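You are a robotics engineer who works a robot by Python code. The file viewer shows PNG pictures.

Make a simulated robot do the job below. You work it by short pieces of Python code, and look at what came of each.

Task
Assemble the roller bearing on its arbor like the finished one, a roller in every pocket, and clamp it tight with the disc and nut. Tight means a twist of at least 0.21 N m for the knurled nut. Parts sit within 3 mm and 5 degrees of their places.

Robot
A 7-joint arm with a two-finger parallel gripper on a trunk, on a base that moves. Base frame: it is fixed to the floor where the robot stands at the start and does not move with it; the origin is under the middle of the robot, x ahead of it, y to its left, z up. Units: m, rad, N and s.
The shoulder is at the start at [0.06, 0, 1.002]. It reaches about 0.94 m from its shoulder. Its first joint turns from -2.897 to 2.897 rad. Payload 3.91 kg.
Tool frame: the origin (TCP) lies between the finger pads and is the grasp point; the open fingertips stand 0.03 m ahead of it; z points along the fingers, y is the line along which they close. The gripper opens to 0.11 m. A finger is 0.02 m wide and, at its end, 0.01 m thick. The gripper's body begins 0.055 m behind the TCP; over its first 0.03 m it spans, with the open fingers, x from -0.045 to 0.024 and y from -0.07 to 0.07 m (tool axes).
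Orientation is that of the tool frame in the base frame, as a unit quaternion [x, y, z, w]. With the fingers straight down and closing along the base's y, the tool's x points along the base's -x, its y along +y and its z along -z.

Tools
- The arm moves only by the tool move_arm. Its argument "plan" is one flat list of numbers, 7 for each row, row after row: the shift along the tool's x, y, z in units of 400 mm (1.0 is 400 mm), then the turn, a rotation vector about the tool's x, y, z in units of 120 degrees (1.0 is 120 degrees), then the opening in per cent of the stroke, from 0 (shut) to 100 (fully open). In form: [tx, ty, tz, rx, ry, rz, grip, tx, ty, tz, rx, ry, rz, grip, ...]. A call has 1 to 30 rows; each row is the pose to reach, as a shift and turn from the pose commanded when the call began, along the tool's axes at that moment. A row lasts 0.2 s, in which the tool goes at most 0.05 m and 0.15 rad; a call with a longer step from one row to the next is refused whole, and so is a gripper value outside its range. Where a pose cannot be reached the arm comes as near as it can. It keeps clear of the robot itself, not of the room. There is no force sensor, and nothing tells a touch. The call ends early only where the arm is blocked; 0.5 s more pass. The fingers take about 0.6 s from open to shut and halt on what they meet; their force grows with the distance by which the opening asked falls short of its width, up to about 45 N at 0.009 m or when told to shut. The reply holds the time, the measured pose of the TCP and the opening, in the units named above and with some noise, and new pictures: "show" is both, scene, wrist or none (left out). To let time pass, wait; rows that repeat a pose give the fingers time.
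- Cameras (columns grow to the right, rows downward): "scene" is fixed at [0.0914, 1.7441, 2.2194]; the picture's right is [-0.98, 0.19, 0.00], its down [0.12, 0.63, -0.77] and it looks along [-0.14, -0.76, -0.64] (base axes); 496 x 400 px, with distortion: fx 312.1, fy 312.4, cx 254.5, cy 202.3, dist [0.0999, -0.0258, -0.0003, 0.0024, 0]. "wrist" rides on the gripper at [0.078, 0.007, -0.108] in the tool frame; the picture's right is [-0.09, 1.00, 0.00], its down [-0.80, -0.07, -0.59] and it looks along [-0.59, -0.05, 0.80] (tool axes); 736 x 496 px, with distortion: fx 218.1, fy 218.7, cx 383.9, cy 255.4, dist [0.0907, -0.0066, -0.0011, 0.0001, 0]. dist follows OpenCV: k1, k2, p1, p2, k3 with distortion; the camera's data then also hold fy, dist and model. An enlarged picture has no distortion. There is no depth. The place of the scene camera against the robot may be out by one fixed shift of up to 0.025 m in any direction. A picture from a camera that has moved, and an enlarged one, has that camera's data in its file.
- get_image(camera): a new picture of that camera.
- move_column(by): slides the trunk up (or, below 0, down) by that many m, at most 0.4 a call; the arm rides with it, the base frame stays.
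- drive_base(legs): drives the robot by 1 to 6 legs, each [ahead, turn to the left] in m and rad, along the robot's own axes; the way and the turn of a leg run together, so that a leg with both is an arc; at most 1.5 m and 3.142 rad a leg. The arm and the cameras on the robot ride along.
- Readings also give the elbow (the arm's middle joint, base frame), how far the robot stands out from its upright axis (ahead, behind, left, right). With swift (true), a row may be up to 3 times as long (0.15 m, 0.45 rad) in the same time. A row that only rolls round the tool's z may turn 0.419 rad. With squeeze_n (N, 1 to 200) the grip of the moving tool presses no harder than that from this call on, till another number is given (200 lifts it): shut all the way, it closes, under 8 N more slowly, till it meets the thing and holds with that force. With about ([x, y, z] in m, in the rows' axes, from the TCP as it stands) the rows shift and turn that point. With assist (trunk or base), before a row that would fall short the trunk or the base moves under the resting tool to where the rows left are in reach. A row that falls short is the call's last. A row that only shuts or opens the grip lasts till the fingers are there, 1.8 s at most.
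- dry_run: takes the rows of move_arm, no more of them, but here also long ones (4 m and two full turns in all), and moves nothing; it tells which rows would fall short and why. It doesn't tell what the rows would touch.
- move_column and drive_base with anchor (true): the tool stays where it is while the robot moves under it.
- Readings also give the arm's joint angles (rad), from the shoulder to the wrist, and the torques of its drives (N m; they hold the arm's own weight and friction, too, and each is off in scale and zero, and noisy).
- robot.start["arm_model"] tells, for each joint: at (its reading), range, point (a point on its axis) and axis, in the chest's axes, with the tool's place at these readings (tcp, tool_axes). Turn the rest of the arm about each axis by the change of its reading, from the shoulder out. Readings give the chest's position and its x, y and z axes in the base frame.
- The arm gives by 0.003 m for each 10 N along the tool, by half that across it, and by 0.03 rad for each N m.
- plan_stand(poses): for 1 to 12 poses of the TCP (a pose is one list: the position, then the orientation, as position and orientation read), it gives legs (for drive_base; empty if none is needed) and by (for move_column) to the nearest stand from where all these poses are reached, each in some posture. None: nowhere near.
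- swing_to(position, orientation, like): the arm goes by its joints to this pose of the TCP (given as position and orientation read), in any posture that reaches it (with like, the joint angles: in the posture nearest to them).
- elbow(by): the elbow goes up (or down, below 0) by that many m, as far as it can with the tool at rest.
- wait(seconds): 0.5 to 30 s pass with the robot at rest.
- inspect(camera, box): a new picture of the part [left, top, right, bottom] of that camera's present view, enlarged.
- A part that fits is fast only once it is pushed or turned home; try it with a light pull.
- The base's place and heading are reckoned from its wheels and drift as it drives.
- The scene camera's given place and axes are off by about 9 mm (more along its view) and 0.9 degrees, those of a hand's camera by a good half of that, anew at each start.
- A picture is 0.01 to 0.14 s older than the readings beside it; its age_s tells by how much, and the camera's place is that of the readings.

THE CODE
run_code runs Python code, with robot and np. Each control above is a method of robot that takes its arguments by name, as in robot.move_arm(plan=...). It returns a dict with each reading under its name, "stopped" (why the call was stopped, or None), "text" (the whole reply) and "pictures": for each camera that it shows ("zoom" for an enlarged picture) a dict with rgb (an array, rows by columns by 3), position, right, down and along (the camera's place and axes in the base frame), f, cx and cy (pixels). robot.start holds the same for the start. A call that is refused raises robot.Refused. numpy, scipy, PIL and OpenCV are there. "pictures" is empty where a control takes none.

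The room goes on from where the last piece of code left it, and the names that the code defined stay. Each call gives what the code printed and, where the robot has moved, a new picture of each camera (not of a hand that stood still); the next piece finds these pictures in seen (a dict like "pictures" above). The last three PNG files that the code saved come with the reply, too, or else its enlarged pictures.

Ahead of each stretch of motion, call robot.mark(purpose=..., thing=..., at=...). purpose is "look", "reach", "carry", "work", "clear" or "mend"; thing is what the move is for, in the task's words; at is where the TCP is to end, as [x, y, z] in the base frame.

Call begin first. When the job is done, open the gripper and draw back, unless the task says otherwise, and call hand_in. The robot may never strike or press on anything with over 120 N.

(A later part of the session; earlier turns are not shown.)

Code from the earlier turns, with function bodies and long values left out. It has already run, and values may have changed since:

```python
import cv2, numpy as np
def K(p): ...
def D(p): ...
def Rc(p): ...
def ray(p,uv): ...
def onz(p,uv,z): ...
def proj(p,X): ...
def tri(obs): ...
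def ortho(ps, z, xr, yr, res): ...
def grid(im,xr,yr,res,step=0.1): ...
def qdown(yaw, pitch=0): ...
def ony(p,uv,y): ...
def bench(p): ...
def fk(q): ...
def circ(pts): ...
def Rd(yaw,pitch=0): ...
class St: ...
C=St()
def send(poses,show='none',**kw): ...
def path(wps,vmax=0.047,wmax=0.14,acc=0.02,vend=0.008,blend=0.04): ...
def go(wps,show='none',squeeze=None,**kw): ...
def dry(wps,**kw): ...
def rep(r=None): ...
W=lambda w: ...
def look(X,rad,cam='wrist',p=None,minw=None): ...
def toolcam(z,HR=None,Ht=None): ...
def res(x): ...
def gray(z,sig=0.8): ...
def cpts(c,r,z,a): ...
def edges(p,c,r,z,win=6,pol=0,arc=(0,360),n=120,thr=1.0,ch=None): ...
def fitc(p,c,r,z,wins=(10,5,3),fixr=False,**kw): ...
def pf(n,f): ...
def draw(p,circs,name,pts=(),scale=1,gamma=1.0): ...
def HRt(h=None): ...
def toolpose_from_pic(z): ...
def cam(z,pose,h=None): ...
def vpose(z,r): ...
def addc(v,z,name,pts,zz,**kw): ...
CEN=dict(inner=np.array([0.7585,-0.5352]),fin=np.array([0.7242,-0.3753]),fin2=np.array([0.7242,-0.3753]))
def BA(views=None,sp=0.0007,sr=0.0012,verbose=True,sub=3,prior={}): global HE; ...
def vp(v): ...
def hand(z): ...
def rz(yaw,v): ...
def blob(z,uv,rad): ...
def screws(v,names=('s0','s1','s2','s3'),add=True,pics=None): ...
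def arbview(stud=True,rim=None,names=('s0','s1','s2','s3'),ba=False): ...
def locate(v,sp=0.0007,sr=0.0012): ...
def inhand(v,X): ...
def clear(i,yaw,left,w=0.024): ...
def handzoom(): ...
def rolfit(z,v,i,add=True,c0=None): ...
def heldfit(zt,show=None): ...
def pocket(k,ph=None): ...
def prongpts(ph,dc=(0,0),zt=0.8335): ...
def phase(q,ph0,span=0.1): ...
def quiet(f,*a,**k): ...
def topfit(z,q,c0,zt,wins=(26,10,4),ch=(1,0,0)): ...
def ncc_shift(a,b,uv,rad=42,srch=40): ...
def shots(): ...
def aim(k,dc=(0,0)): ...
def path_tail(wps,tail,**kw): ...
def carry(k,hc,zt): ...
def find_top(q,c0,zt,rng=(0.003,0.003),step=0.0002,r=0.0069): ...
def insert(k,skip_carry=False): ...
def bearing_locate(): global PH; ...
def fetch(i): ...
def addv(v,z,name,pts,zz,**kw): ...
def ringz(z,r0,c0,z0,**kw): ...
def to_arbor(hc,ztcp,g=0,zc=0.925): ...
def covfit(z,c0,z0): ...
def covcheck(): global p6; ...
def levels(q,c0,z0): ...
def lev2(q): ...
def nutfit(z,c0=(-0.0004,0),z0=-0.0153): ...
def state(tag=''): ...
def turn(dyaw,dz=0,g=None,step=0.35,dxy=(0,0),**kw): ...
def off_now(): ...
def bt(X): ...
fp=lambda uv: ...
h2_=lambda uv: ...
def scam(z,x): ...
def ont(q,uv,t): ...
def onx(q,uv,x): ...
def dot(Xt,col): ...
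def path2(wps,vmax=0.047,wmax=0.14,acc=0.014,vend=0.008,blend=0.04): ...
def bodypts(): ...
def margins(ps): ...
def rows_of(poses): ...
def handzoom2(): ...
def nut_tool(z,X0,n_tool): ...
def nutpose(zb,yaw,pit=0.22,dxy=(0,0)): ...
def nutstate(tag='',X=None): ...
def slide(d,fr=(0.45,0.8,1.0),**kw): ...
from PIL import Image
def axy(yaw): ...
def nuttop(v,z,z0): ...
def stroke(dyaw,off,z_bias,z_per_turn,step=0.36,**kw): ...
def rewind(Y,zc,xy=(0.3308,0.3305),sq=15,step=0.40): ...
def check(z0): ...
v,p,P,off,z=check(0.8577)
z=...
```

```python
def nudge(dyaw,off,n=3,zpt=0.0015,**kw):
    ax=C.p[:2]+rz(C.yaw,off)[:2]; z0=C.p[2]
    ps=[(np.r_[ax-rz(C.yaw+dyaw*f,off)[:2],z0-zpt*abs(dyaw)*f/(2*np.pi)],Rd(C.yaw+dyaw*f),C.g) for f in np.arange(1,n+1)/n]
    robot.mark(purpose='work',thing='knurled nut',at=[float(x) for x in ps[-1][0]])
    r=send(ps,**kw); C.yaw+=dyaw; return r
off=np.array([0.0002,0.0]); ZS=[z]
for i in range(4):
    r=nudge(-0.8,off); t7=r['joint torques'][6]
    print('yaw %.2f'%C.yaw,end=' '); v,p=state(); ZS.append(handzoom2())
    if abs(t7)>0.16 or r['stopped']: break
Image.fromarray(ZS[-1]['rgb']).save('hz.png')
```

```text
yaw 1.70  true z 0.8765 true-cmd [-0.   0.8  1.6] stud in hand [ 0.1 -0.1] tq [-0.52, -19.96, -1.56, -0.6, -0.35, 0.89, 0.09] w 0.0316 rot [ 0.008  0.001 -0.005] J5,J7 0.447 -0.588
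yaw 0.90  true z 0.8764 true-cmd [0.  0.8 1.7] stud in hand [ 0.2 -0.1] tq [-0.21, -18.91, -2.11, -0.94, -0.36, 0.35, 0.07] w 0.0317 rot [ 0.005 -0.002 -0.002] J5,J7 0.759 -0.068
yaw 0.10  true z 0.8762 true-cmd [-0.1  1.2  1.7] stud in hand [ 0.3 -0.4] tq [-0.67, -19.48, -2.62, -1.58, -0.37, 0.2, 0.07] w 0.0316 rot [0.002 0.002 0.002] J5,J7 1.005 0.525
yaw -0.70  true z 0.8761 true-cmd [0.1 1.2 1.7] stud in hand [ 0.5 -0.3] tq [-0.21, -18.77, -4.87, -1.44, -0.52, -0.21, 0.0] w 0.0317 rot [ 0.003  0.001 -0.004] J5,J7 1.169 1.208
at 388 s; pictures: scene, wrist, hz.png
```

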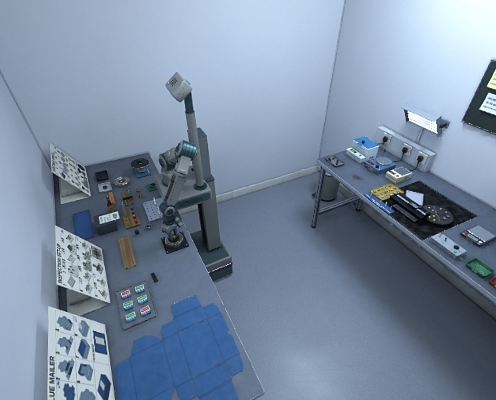

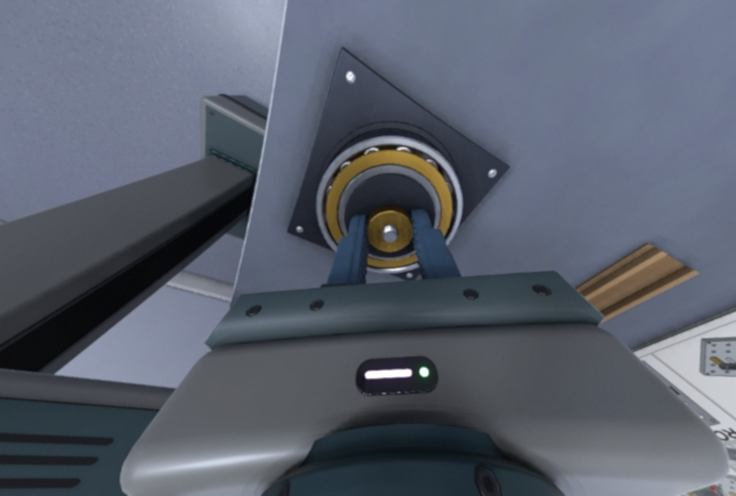

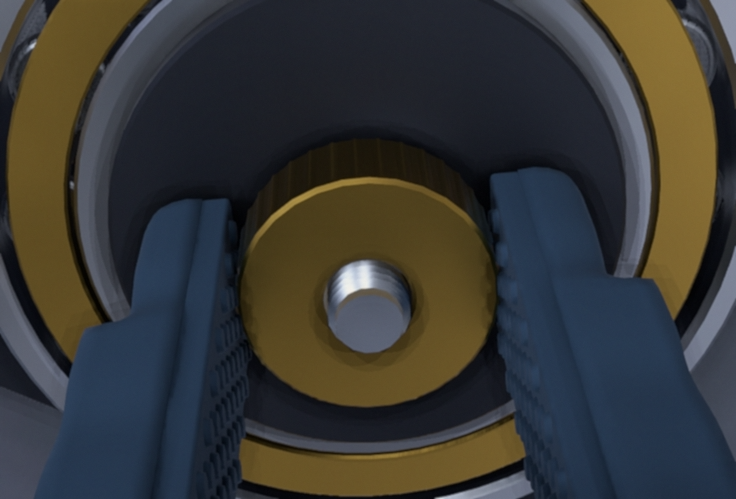

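```python
nuttop(v,ZS[-1],0.8565); print(C.last["joints allow a turn about the tool's z of"])
off=np.array([0.0003,-0.0002])
for i in range(2):
    r=nudge(-0.55,off,n=2); t7=r['joint torques'][6]
    print('yaw %.2f'%C.yaw,end=' '); v,p=state(); ZS.append(handzoom2()); nuttop(v,ZS[-1],0.8565)
    if abs(t7)>0.16 or r['stopped']: break
print(C.last["joints allow a turn about the tool's z of"])
Image.fromarray(ZS[-1]['rgb']).save('hz.png')
```

```text
nut top [-0.05  0.3 ] z 0.8565 mad 0.039 n 112
[1.92, -6.283]
yaw -1.25  true z 0.8757 true-cmd [-0.4  1.   1.5] stud in hand [0.5 0.2] tq [-0.48, -21.35, -5.56, -2.45, 0.3, -0.05, 0.17] w 0.0316 rot [0.004 0.002 0.006] J5,J7 1.25 1.696
nut top [-0.37  0.11] z 0.8561 mad 0.053 n 109
[1.222, -6.283]
at 389 s; pictures: scene, wrist, hz.png
```

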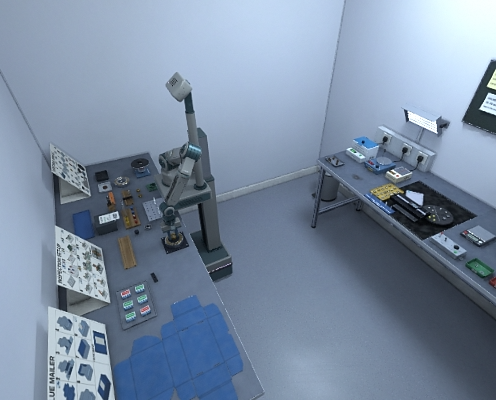

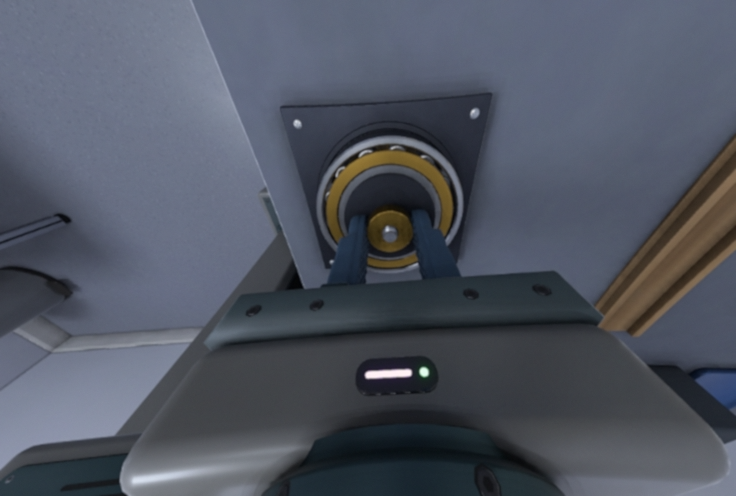

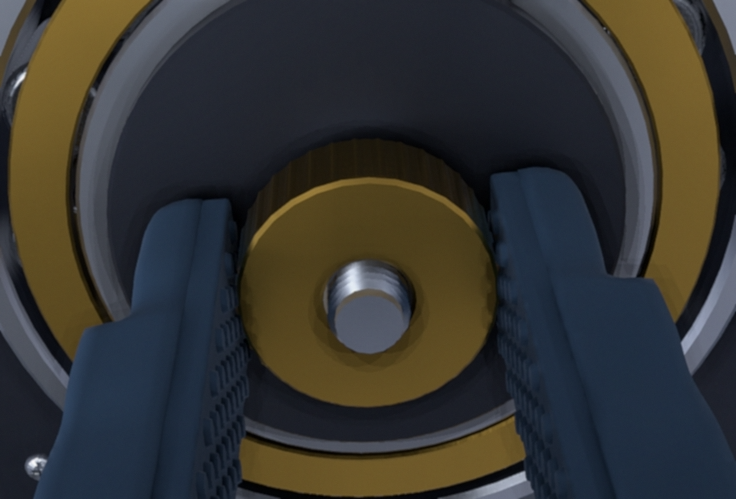

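```python
g=robot.get_image(camera='wrist'); print([k for k in g]); print(g['text'][:300])
def slip(za,zb):
    """turn of the knurl in the hand between two hand zooms (rad)"""
    out=[]
    for z in (za,zb):
        q=hand(z); c=np.array([0.0004,0.0]); z0=-0.0195
        for it in range(3):
            f=fitc(q,c,0.016,z0,pol=-1,wins=(14,6,3) if it==0 else (4,3),ch=(1,0,-1)); k=0.016/f['r']; o=q['position']
            P=o+(np.r_[f['c'],z0]-o)*k; c,z0=P[:2],P[2]
        a=np.pi+np.linspace(-0.9,0.9,721); im=z['rgb'].astype(np.float32)[...,:2].sum(2); rows=[]
        for dz in np.linspace(0.002,0.008,13):
            uv=proj(q,np.c_[c[0]+0.016*np.cos(a),c[1]+0.016*np.sin(a),z0-dz+0*a])
            rows.append(cv2.remap(im,uv[None,:,0].astype(np.float32),uv[None,:,1].astype(np.float32),cv2.INTER_LINEAR)[0])
        out.append(np.mean(rows,0))
    return out
import cv2
r=nudge(-0.25,off,n=2); print('yaw %.2f'%C.yaw,end=' '); v,p=state(); ZS.append(handzoom2()); nuttop(v,ZS[-1],0.8562)
ims=[np.clip(z['rgb'][120:260,220:520].astype(float)*3,0,255).astype(np.uint8) for z in ZS[-3:]]
Image.fromarray(np.vstack(ims)).resize((900,1260),Image.BICUBIC).save('hz.png')
```

```text
['stopped', 'text', 'taken', 'pictures']
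taken
yaw -1.50  true z 0.8758 true-cmd [-0.1  0.7  1.6] stud in hand [0.  0.1] tq [0.23, -20.56, -7.72, -2.83, 0.22, -0.72, 0.14] w 0.0314 rot [0.003 0.003 0.007] J5,J7 1.271 1.93
nut top [-0.26  0.2 ] z 0.8562 mad 0.050 n 108
at 390 s; pictures: scene, wrist, hz.png
```

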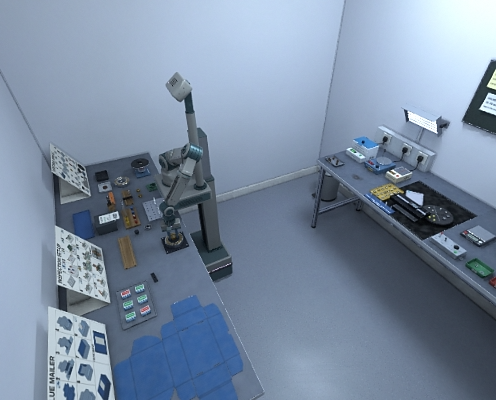

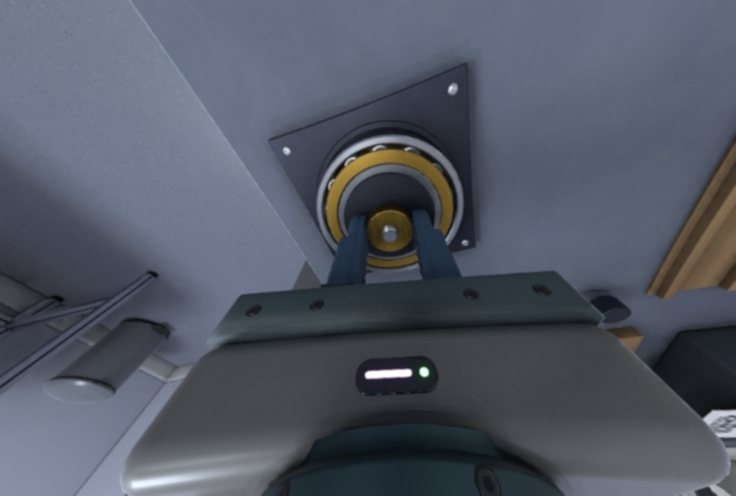

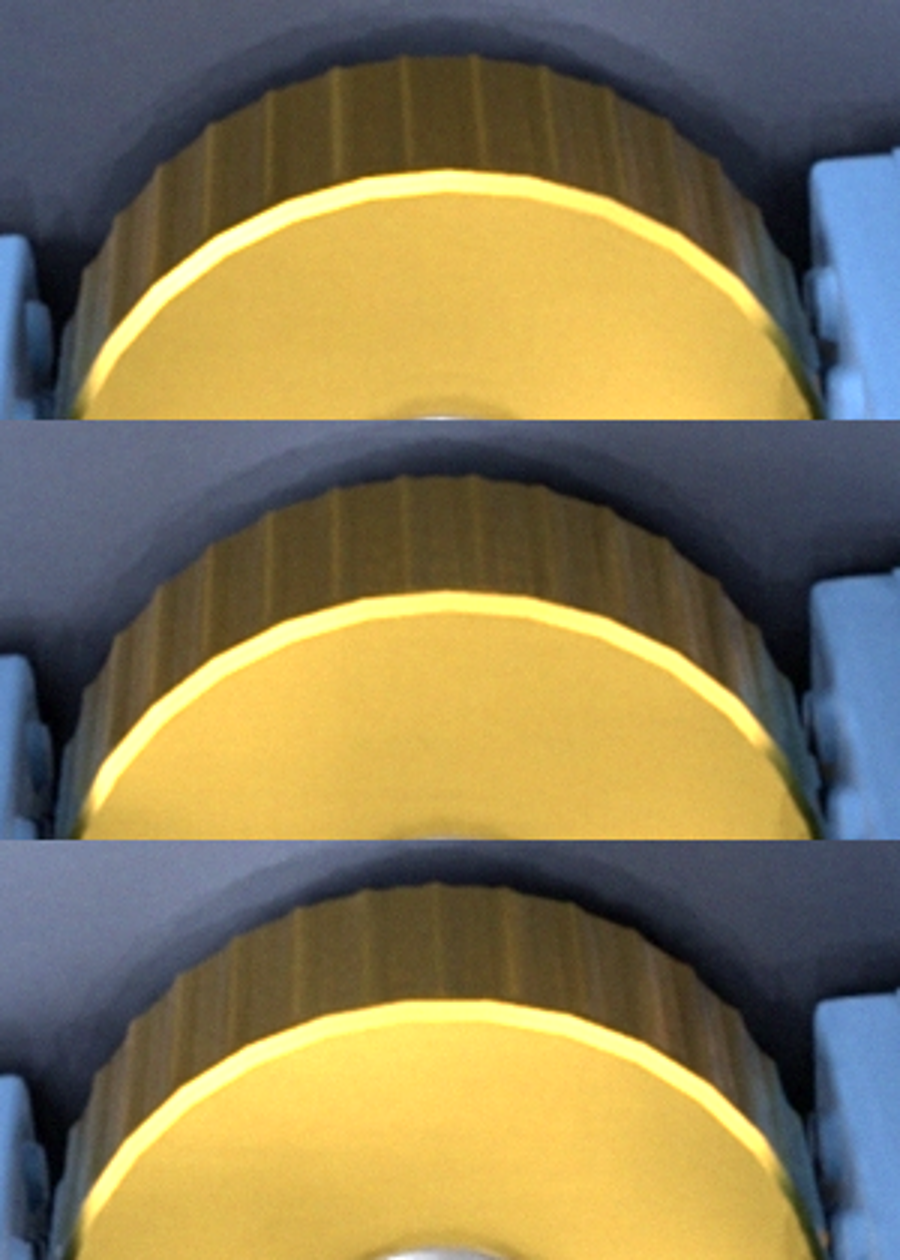

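```python
def ribs(z):
    q=hand(z); c=np.array([0.0004,0.0]); z0=-0.0195
    for it in range(3):
        f=fitc(q,c,0.016,z0,pol=-1,wins=(14,6,3) if it==0 else (4,3),ch=(1,0,-1)); k=0.016/f['r']; o=q['position']
        P=o+(np.r_[f['c'],z0]-o)*k; c,z0=P[:2],P[2]
    a=np.pi+np.linspace(-0.7,0.7,561); im=z['rgb'].astype(np.float32)[...,:2].sum(2); rows=[]
    for dz in np.linspace(0.002,0.008,13):
        uv=proj(q,np.c_[c[0]+0.016*np.cos(a),c[1]+0.016*np.sin(a),z0-dz+0*a])
        rows.append(cv2.remap(im,uv[None,:,0].astype(np.float32),uv[None,:,1].astype(np.float32),cv2.INTER_LINEAR)[0])
    s=np.mean(rows,0); from scipy.ndimage import gaussian_filter1d as gf
    s=gf(s,2)-gf(s,10); ph=np.linspace(0,2*np.pi/36,70,endpoint=False)
    sc=[np.mean(np.interp(np.pi+x+np.arange(-4,3)*2*np.pi/36,a,s)) for x in ph]
    return ph[int(np.argmax(sc))],max(sc)
for z in ZS[-4:]: print(np.round(ribs(z),3))
robot.mark(purpose='work',thing='knurled nut',at=[float(x) for x in C.p])
send([(C.p,C.R,0),(C.p,C.R,0)],squeeze_n=200); rep(); ZS.append(handzoom2()); print(np.round(ribs(ZS[-1]),3))
off=np.array([0.0001,0.0])
r=nudge(-0.13,off,n=1,zpt=0); print('yaw %.2f'%C.yaw,end=' '); v,p=state(); ZS.append(handzoom2()); print(np.round(ribs(ZS[-1]),3))
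ims=[np.clip(z['rgb'][120:260,220:520].astype(float)*3,0,255).astype(np.uint8) for z in ZS[-3:]]
Image.fromarray(np.vstack(ims)).resize((900,1260),Image.BICUBIC).save('hz.png')
```

```text
[0.    4.595]
[0.172 4.773]
[0.002 3.697]
[0.097 2.988]
t 390.5 cmd [0.3312 0.3306 0.8741] err mm [-1.7 -1.7  1.8] rot err [0.001 0.004 0.004] w 0.0311 
 q [-1.873, 0.942, -0.787, 2.147, 1.269, 0.649, 1.936] tq [-0.08, -20.43, -7.68, -2.7, 0.44, -0.82, 0.25] chest z 1.1517
[0.1  3.16]
yaw -1.63  true z 0.8757 true-cmd [-0.1  0.8  1.6] stud in hand [0.  0.1] tq [0.42, -20.56, -8.29, -2.69, 0.38, -0.74, 0.27] w 0.0311 rot [0.    0.003 0.008] J5,J7 1.276 2.058
[0.1   2.604]
at 391 s; pictures: scene, wrist, hz.png
```

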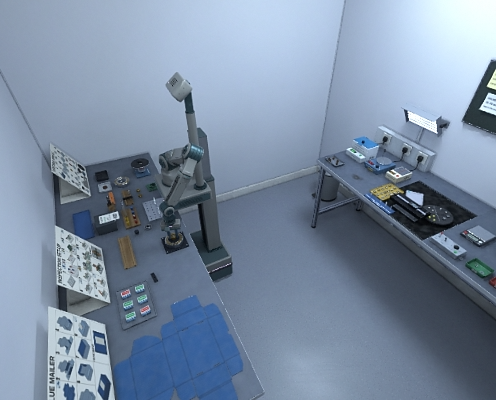

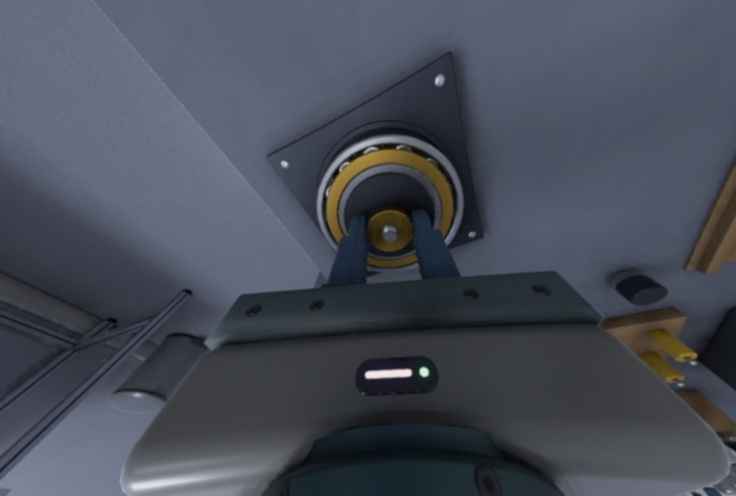

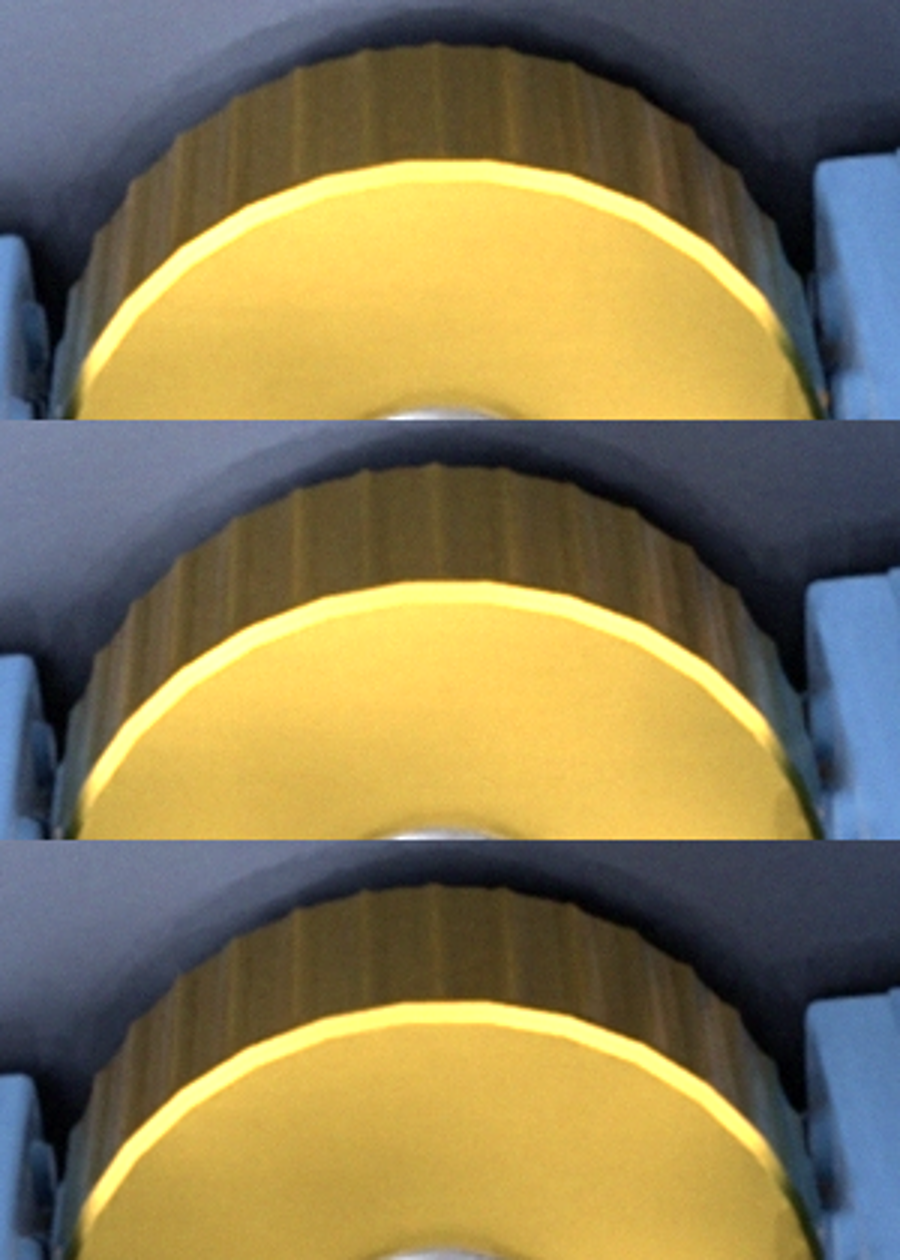

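```python
for i in range(4):
    r=nudge(-0.14,off,n=1,zpt=0); t7=r['joint torques'][6]
    print('yaw %.2f'%C.yaw,end=' '); v,p=state(); ZS.append(handzoom2()); ph=ribs(ZS[-1]); print('ribs',np.round(ph,3))
    if t7>0.46 or r['stopped'] or abs(ph[0]-0.1)>0.03: break
print(C.last["joints allow a turn about the tool's z of"])
ims=[np.clip(z['rgb'][120:260,220:520].astype(float)*3,0,255).astype(np.uint8) for z in ZS[-3:]]
Image.fromarray(np.vstack(ims)).resize((900,1260),Image.BICUBIC).save('hz.png')
```

```text
yaw -1.77  true z 0.8758 true-cmd [0.  1.6 1.7] stud in hand [0.9 0.1] tq [0.47, -19.69, -7.91, -1.17, -0.06, -0.39, 0.27] w 0.0311 rot [0.002 0.004 0.012] J5,J7 1.295 2.187
ribs [0.027 2.415]
[0.698, -6.283]
at 392 s; pictures: scene, wrist, hz.png
```

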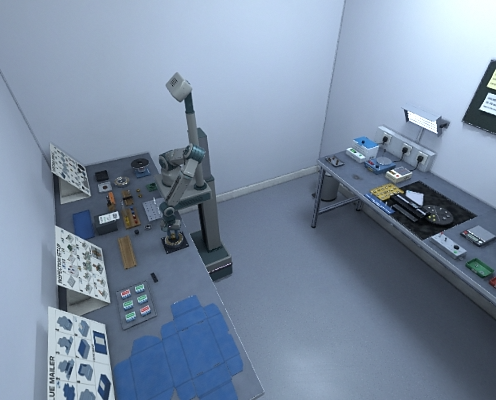

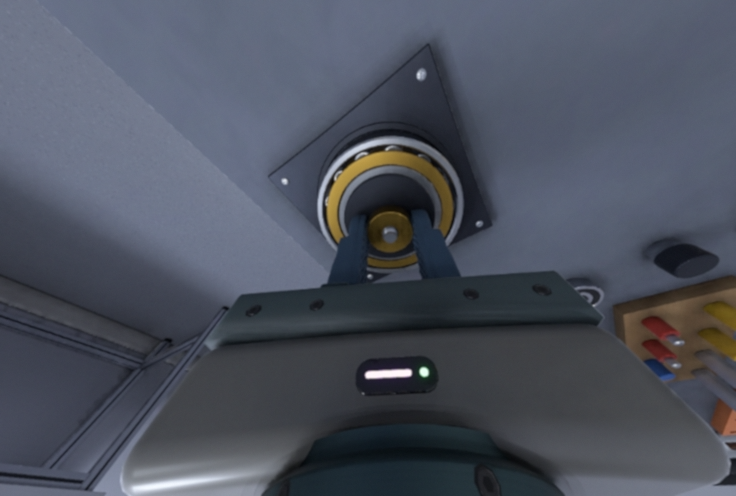

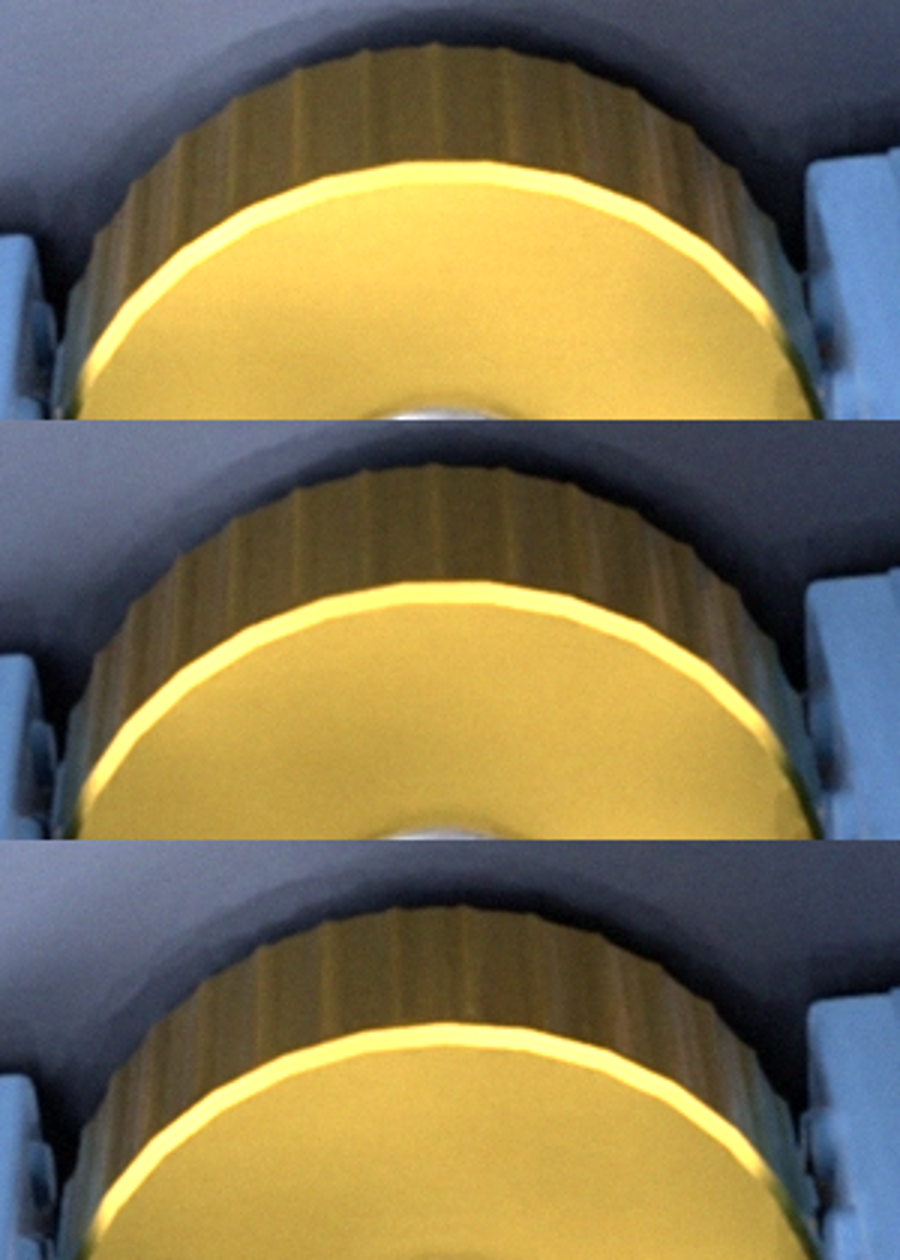

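```python
off=np.array([0.0006,0.0]); TQ=[]
for i in range(3):
    r=nudge(-0.13,off,n=1,zpt=0); t7=r['joint torques'][6]; TQ.append(t7)
    print('yaw %.2f'%C.yaw,end=' '); v,p=state(); ZS.append(handzoom2()); ph=ribs(ZS[-1]); print('ribs',np.round(ph,3))
    if t7>0.5 or r['stopped'] or np.linalg.norm(inhand(v,np.r_[CEN['arb'],0.86])[:2])>0.003: break
print(C.last["joints allow a turn about the tool's z of"])
ims=[np.clip(z['rgb'][120:260,220:520].astype(float)*3,0,255).astype(np.uint8) for z in ZS[-3:]]
Image.fromarray(np.vstack(ims)).resize((900,1260),Image.BICUBIC).save('hz.png')
```

```text
yaw -1.90  true z 0.8758 true-cmd [0.  1.5 1.6] stud in hand [0.8 0.1] tq [1.24, -19.26, -8.54, -1.44, -0.09, -0.74, 0.34] w 0.0305 rot [-0.001  0.004  0.015] J5,J7 1.3 2.309
ribs [0.1   1.932]
yaw -2.03  true z 0.8758 true-cmd [-0.1  1.7  1.7] stud in hand [0.8 0.3] tq [1.12, -19.59, -8.1, -1.53, 0.03, -0.7, 0.32] w 0.0305 rot [-0.002  0.003  0.013] J5,J7 1.307 2.442
ribs [0.14 1.98]
yaw -2.16  true z 0.8757 true-cmd [0.5 2.5 1.6] stud in hand [1.8 0.3] tq [0.51, -19.44, -8.23, -0.92, -0.2, -0.53, 0.28] w 0.0305 rot [0.003 0.004 0.011] J5,J7 1.316 2.567
ribs [0.097 1.288]
[0.349, -6.283]
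at 393 s; pictures: scene, wrist, hz.png
```

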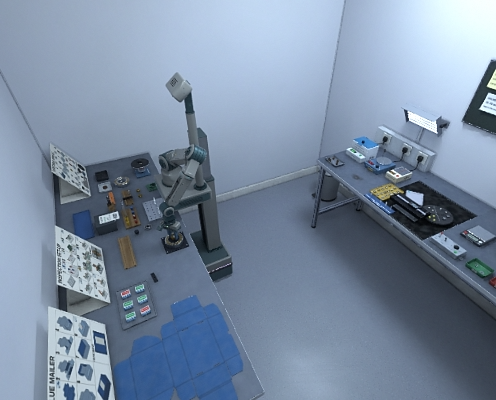

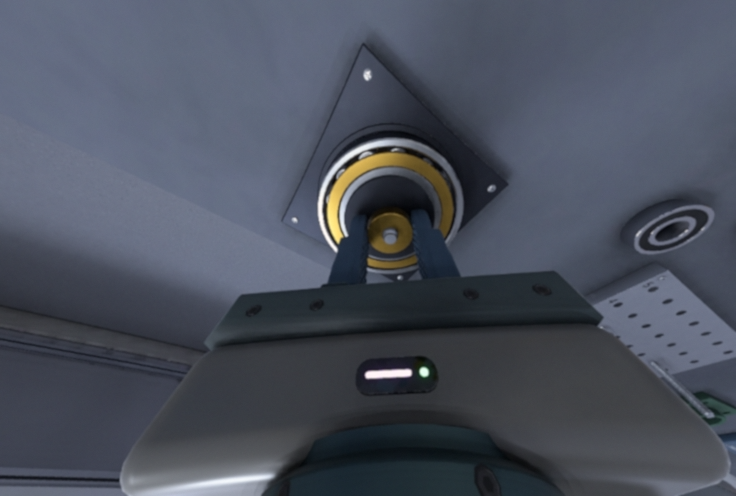

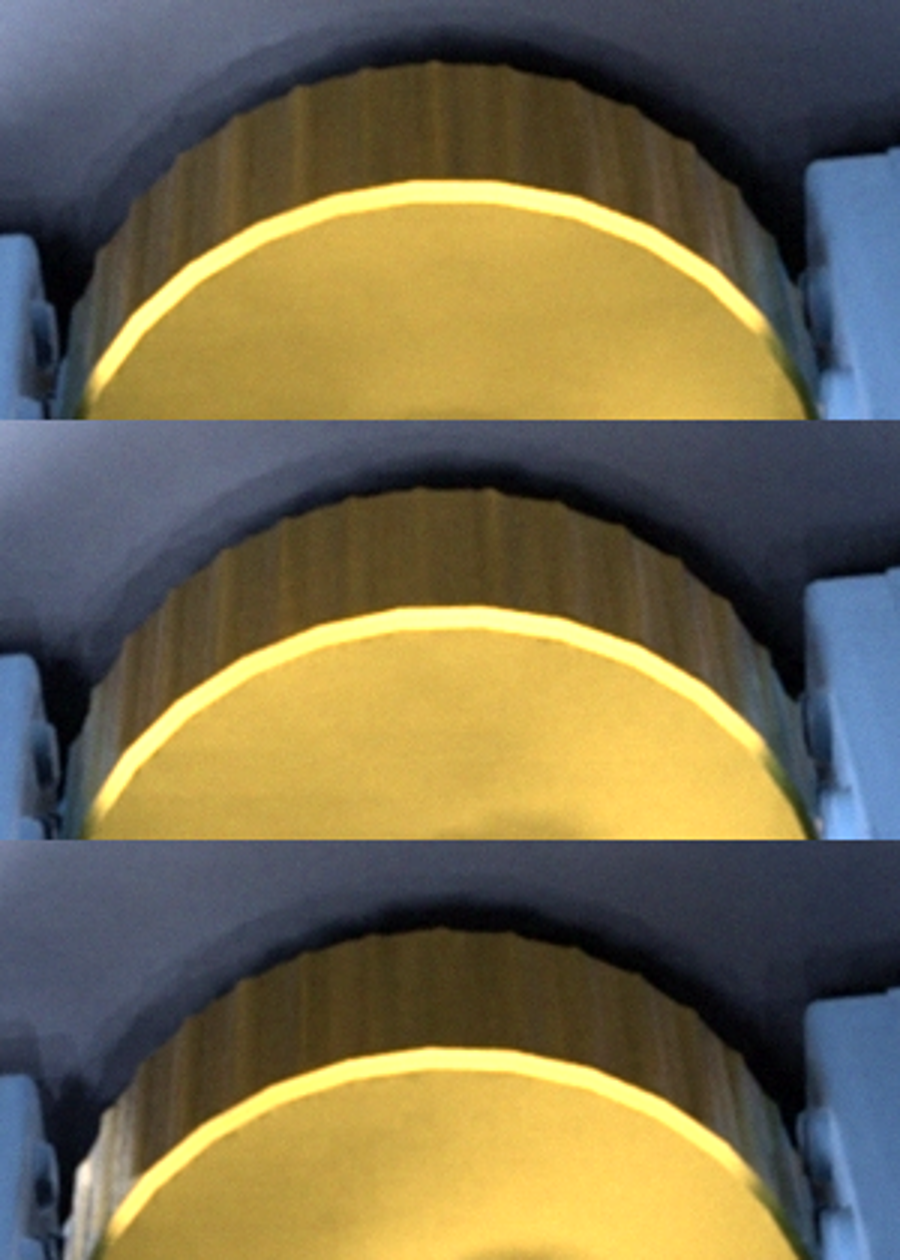

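```python
tgt=np.array([0.33,0.275,1.01])
p0=C.p.copy(); first=[(p0,C.R,W(0.048))]
g0=C.g; C.g=W(0.048)
ps=first+path2([(p0+[0,0,0.06],C.yaw,0,W(0.07)),(tgt,C.yaw+0.5,0,W(0.08))],blend=0.025); C.g=g0
d=robot.dry_run(plan=rows_of(ps)); print(len(ps),d['text'])
if 'every row is in reach' in d['text']:
    robot.mark(purpose='clear',thing='knurled nut',at=[float(x) for x in tgt])
    send(ps); C.yaw+=0.5; rep()
    v,z=arbview(stud=False); Image.fromarray(look(np.r_[CEN['arb'],0.84],0.07)['rgb']).save('fin.png')
```

```text
9 every row is in reach
t 396.7 cmd [0.33  0.275 1.01 ] err mm [ 0.2 -1.6  0.2] rot err [ 0.001 -0.001 -0.003] w 0.0796 
 q [-1.939, 0.421, -0.824, 2.328, 0.564, 0.592, 2.639] tq [-0.86, -13.34, -1.93, -3.98, -0.08, 0.04, 0.04] chest z 1.1502
s0 d mm [ 0.83 -1.87] r 2.68 mad 0.070 n 24
s1 d mm [ 0.87 -2.27] r 2.42 mad 0.037 n 24
s2 d mm [ 0.7  -1.85] r 2.53 mad 0.055 n 23
view 123 adj [ 0.6  0.7 -0.6 -0.7  1.9  0.3] tool [0.3301 0.2753 1.0106] true-cmd mm [0.1 0.3 0.6] rms 0.186
at 397 s; pictures: scene, wrist, fin.png
```

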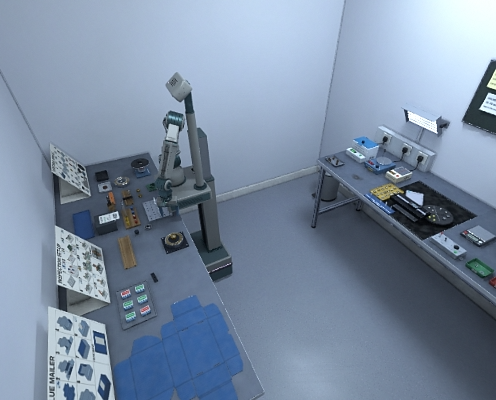

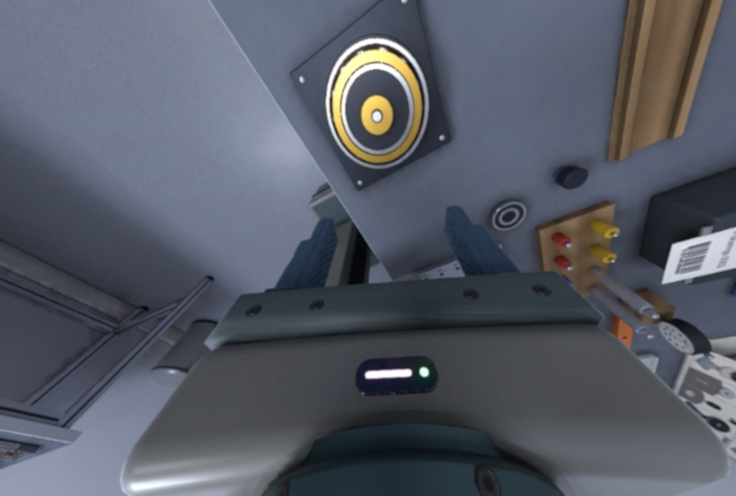

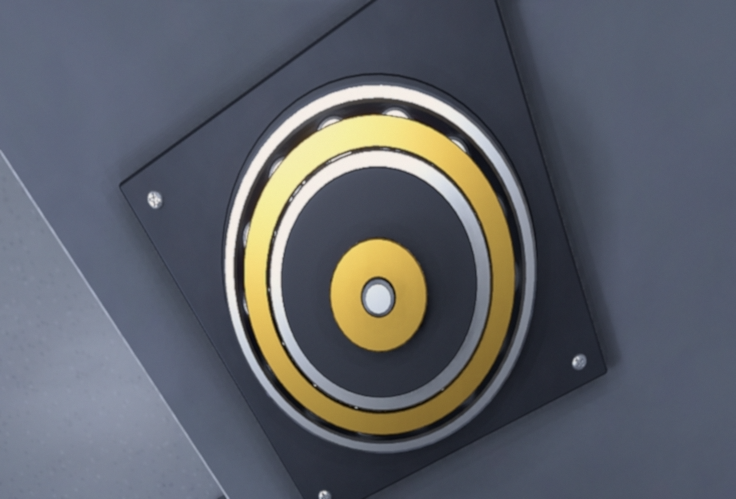

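```python
s0=robot.start['pictures']['scene']['rgb']; s1=robot.get_image(camera='scene')['pictures']['scene']['rgb']
box=(40,130,240,340)
A=[np.array(Image.fromarray(s).crop(box).resize((700,735),Image.BICUBIC)) for s in (s0,s1)]
Image.fromarray(np.hstack(A)).save('cmp.png')
z=robot.inspect(camera='scene',box=[50,145,210,265])['pictures']['zoom']; Image.fromarray(z['rgb']).save('sc.png')
for n,r_,z0,ch in (('nut',0.016,0.8565,(1,0,-1)),):
    zz=look(np.r_[CEN['arb'],0.85],0.03); nuttop(v,zz,z0)
```

```text
nut top [-0.1   0.24] z 0.8537 mad 0.045 n 118
at 397 s; pictures: cmp.png, sc.png
```

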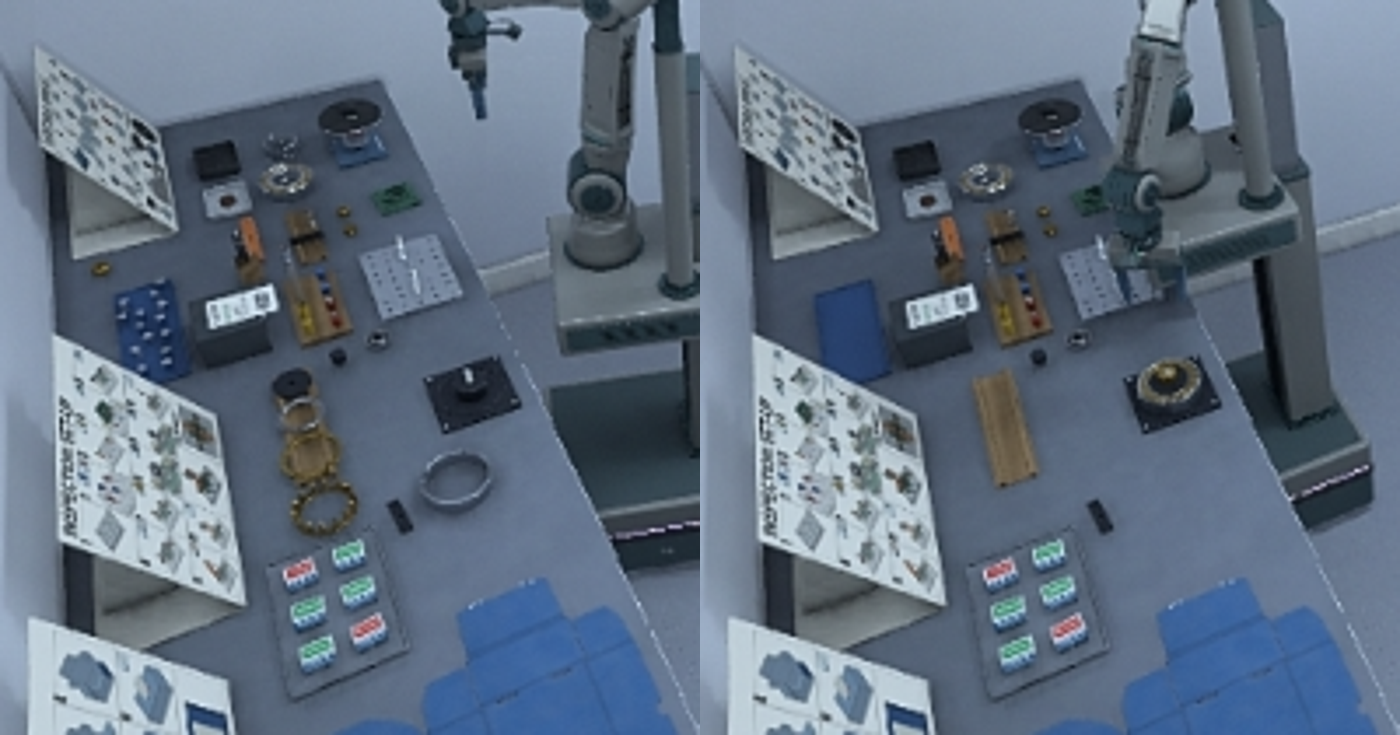

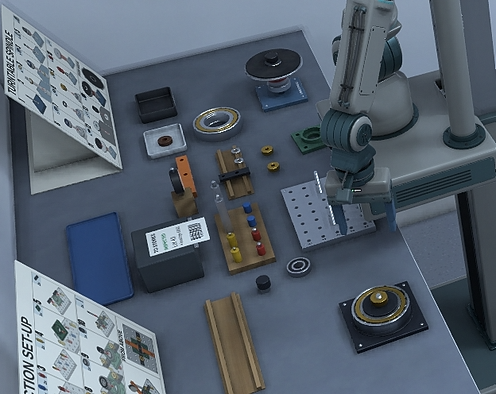

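Request:
hand_in()

```text
Handed in.
```

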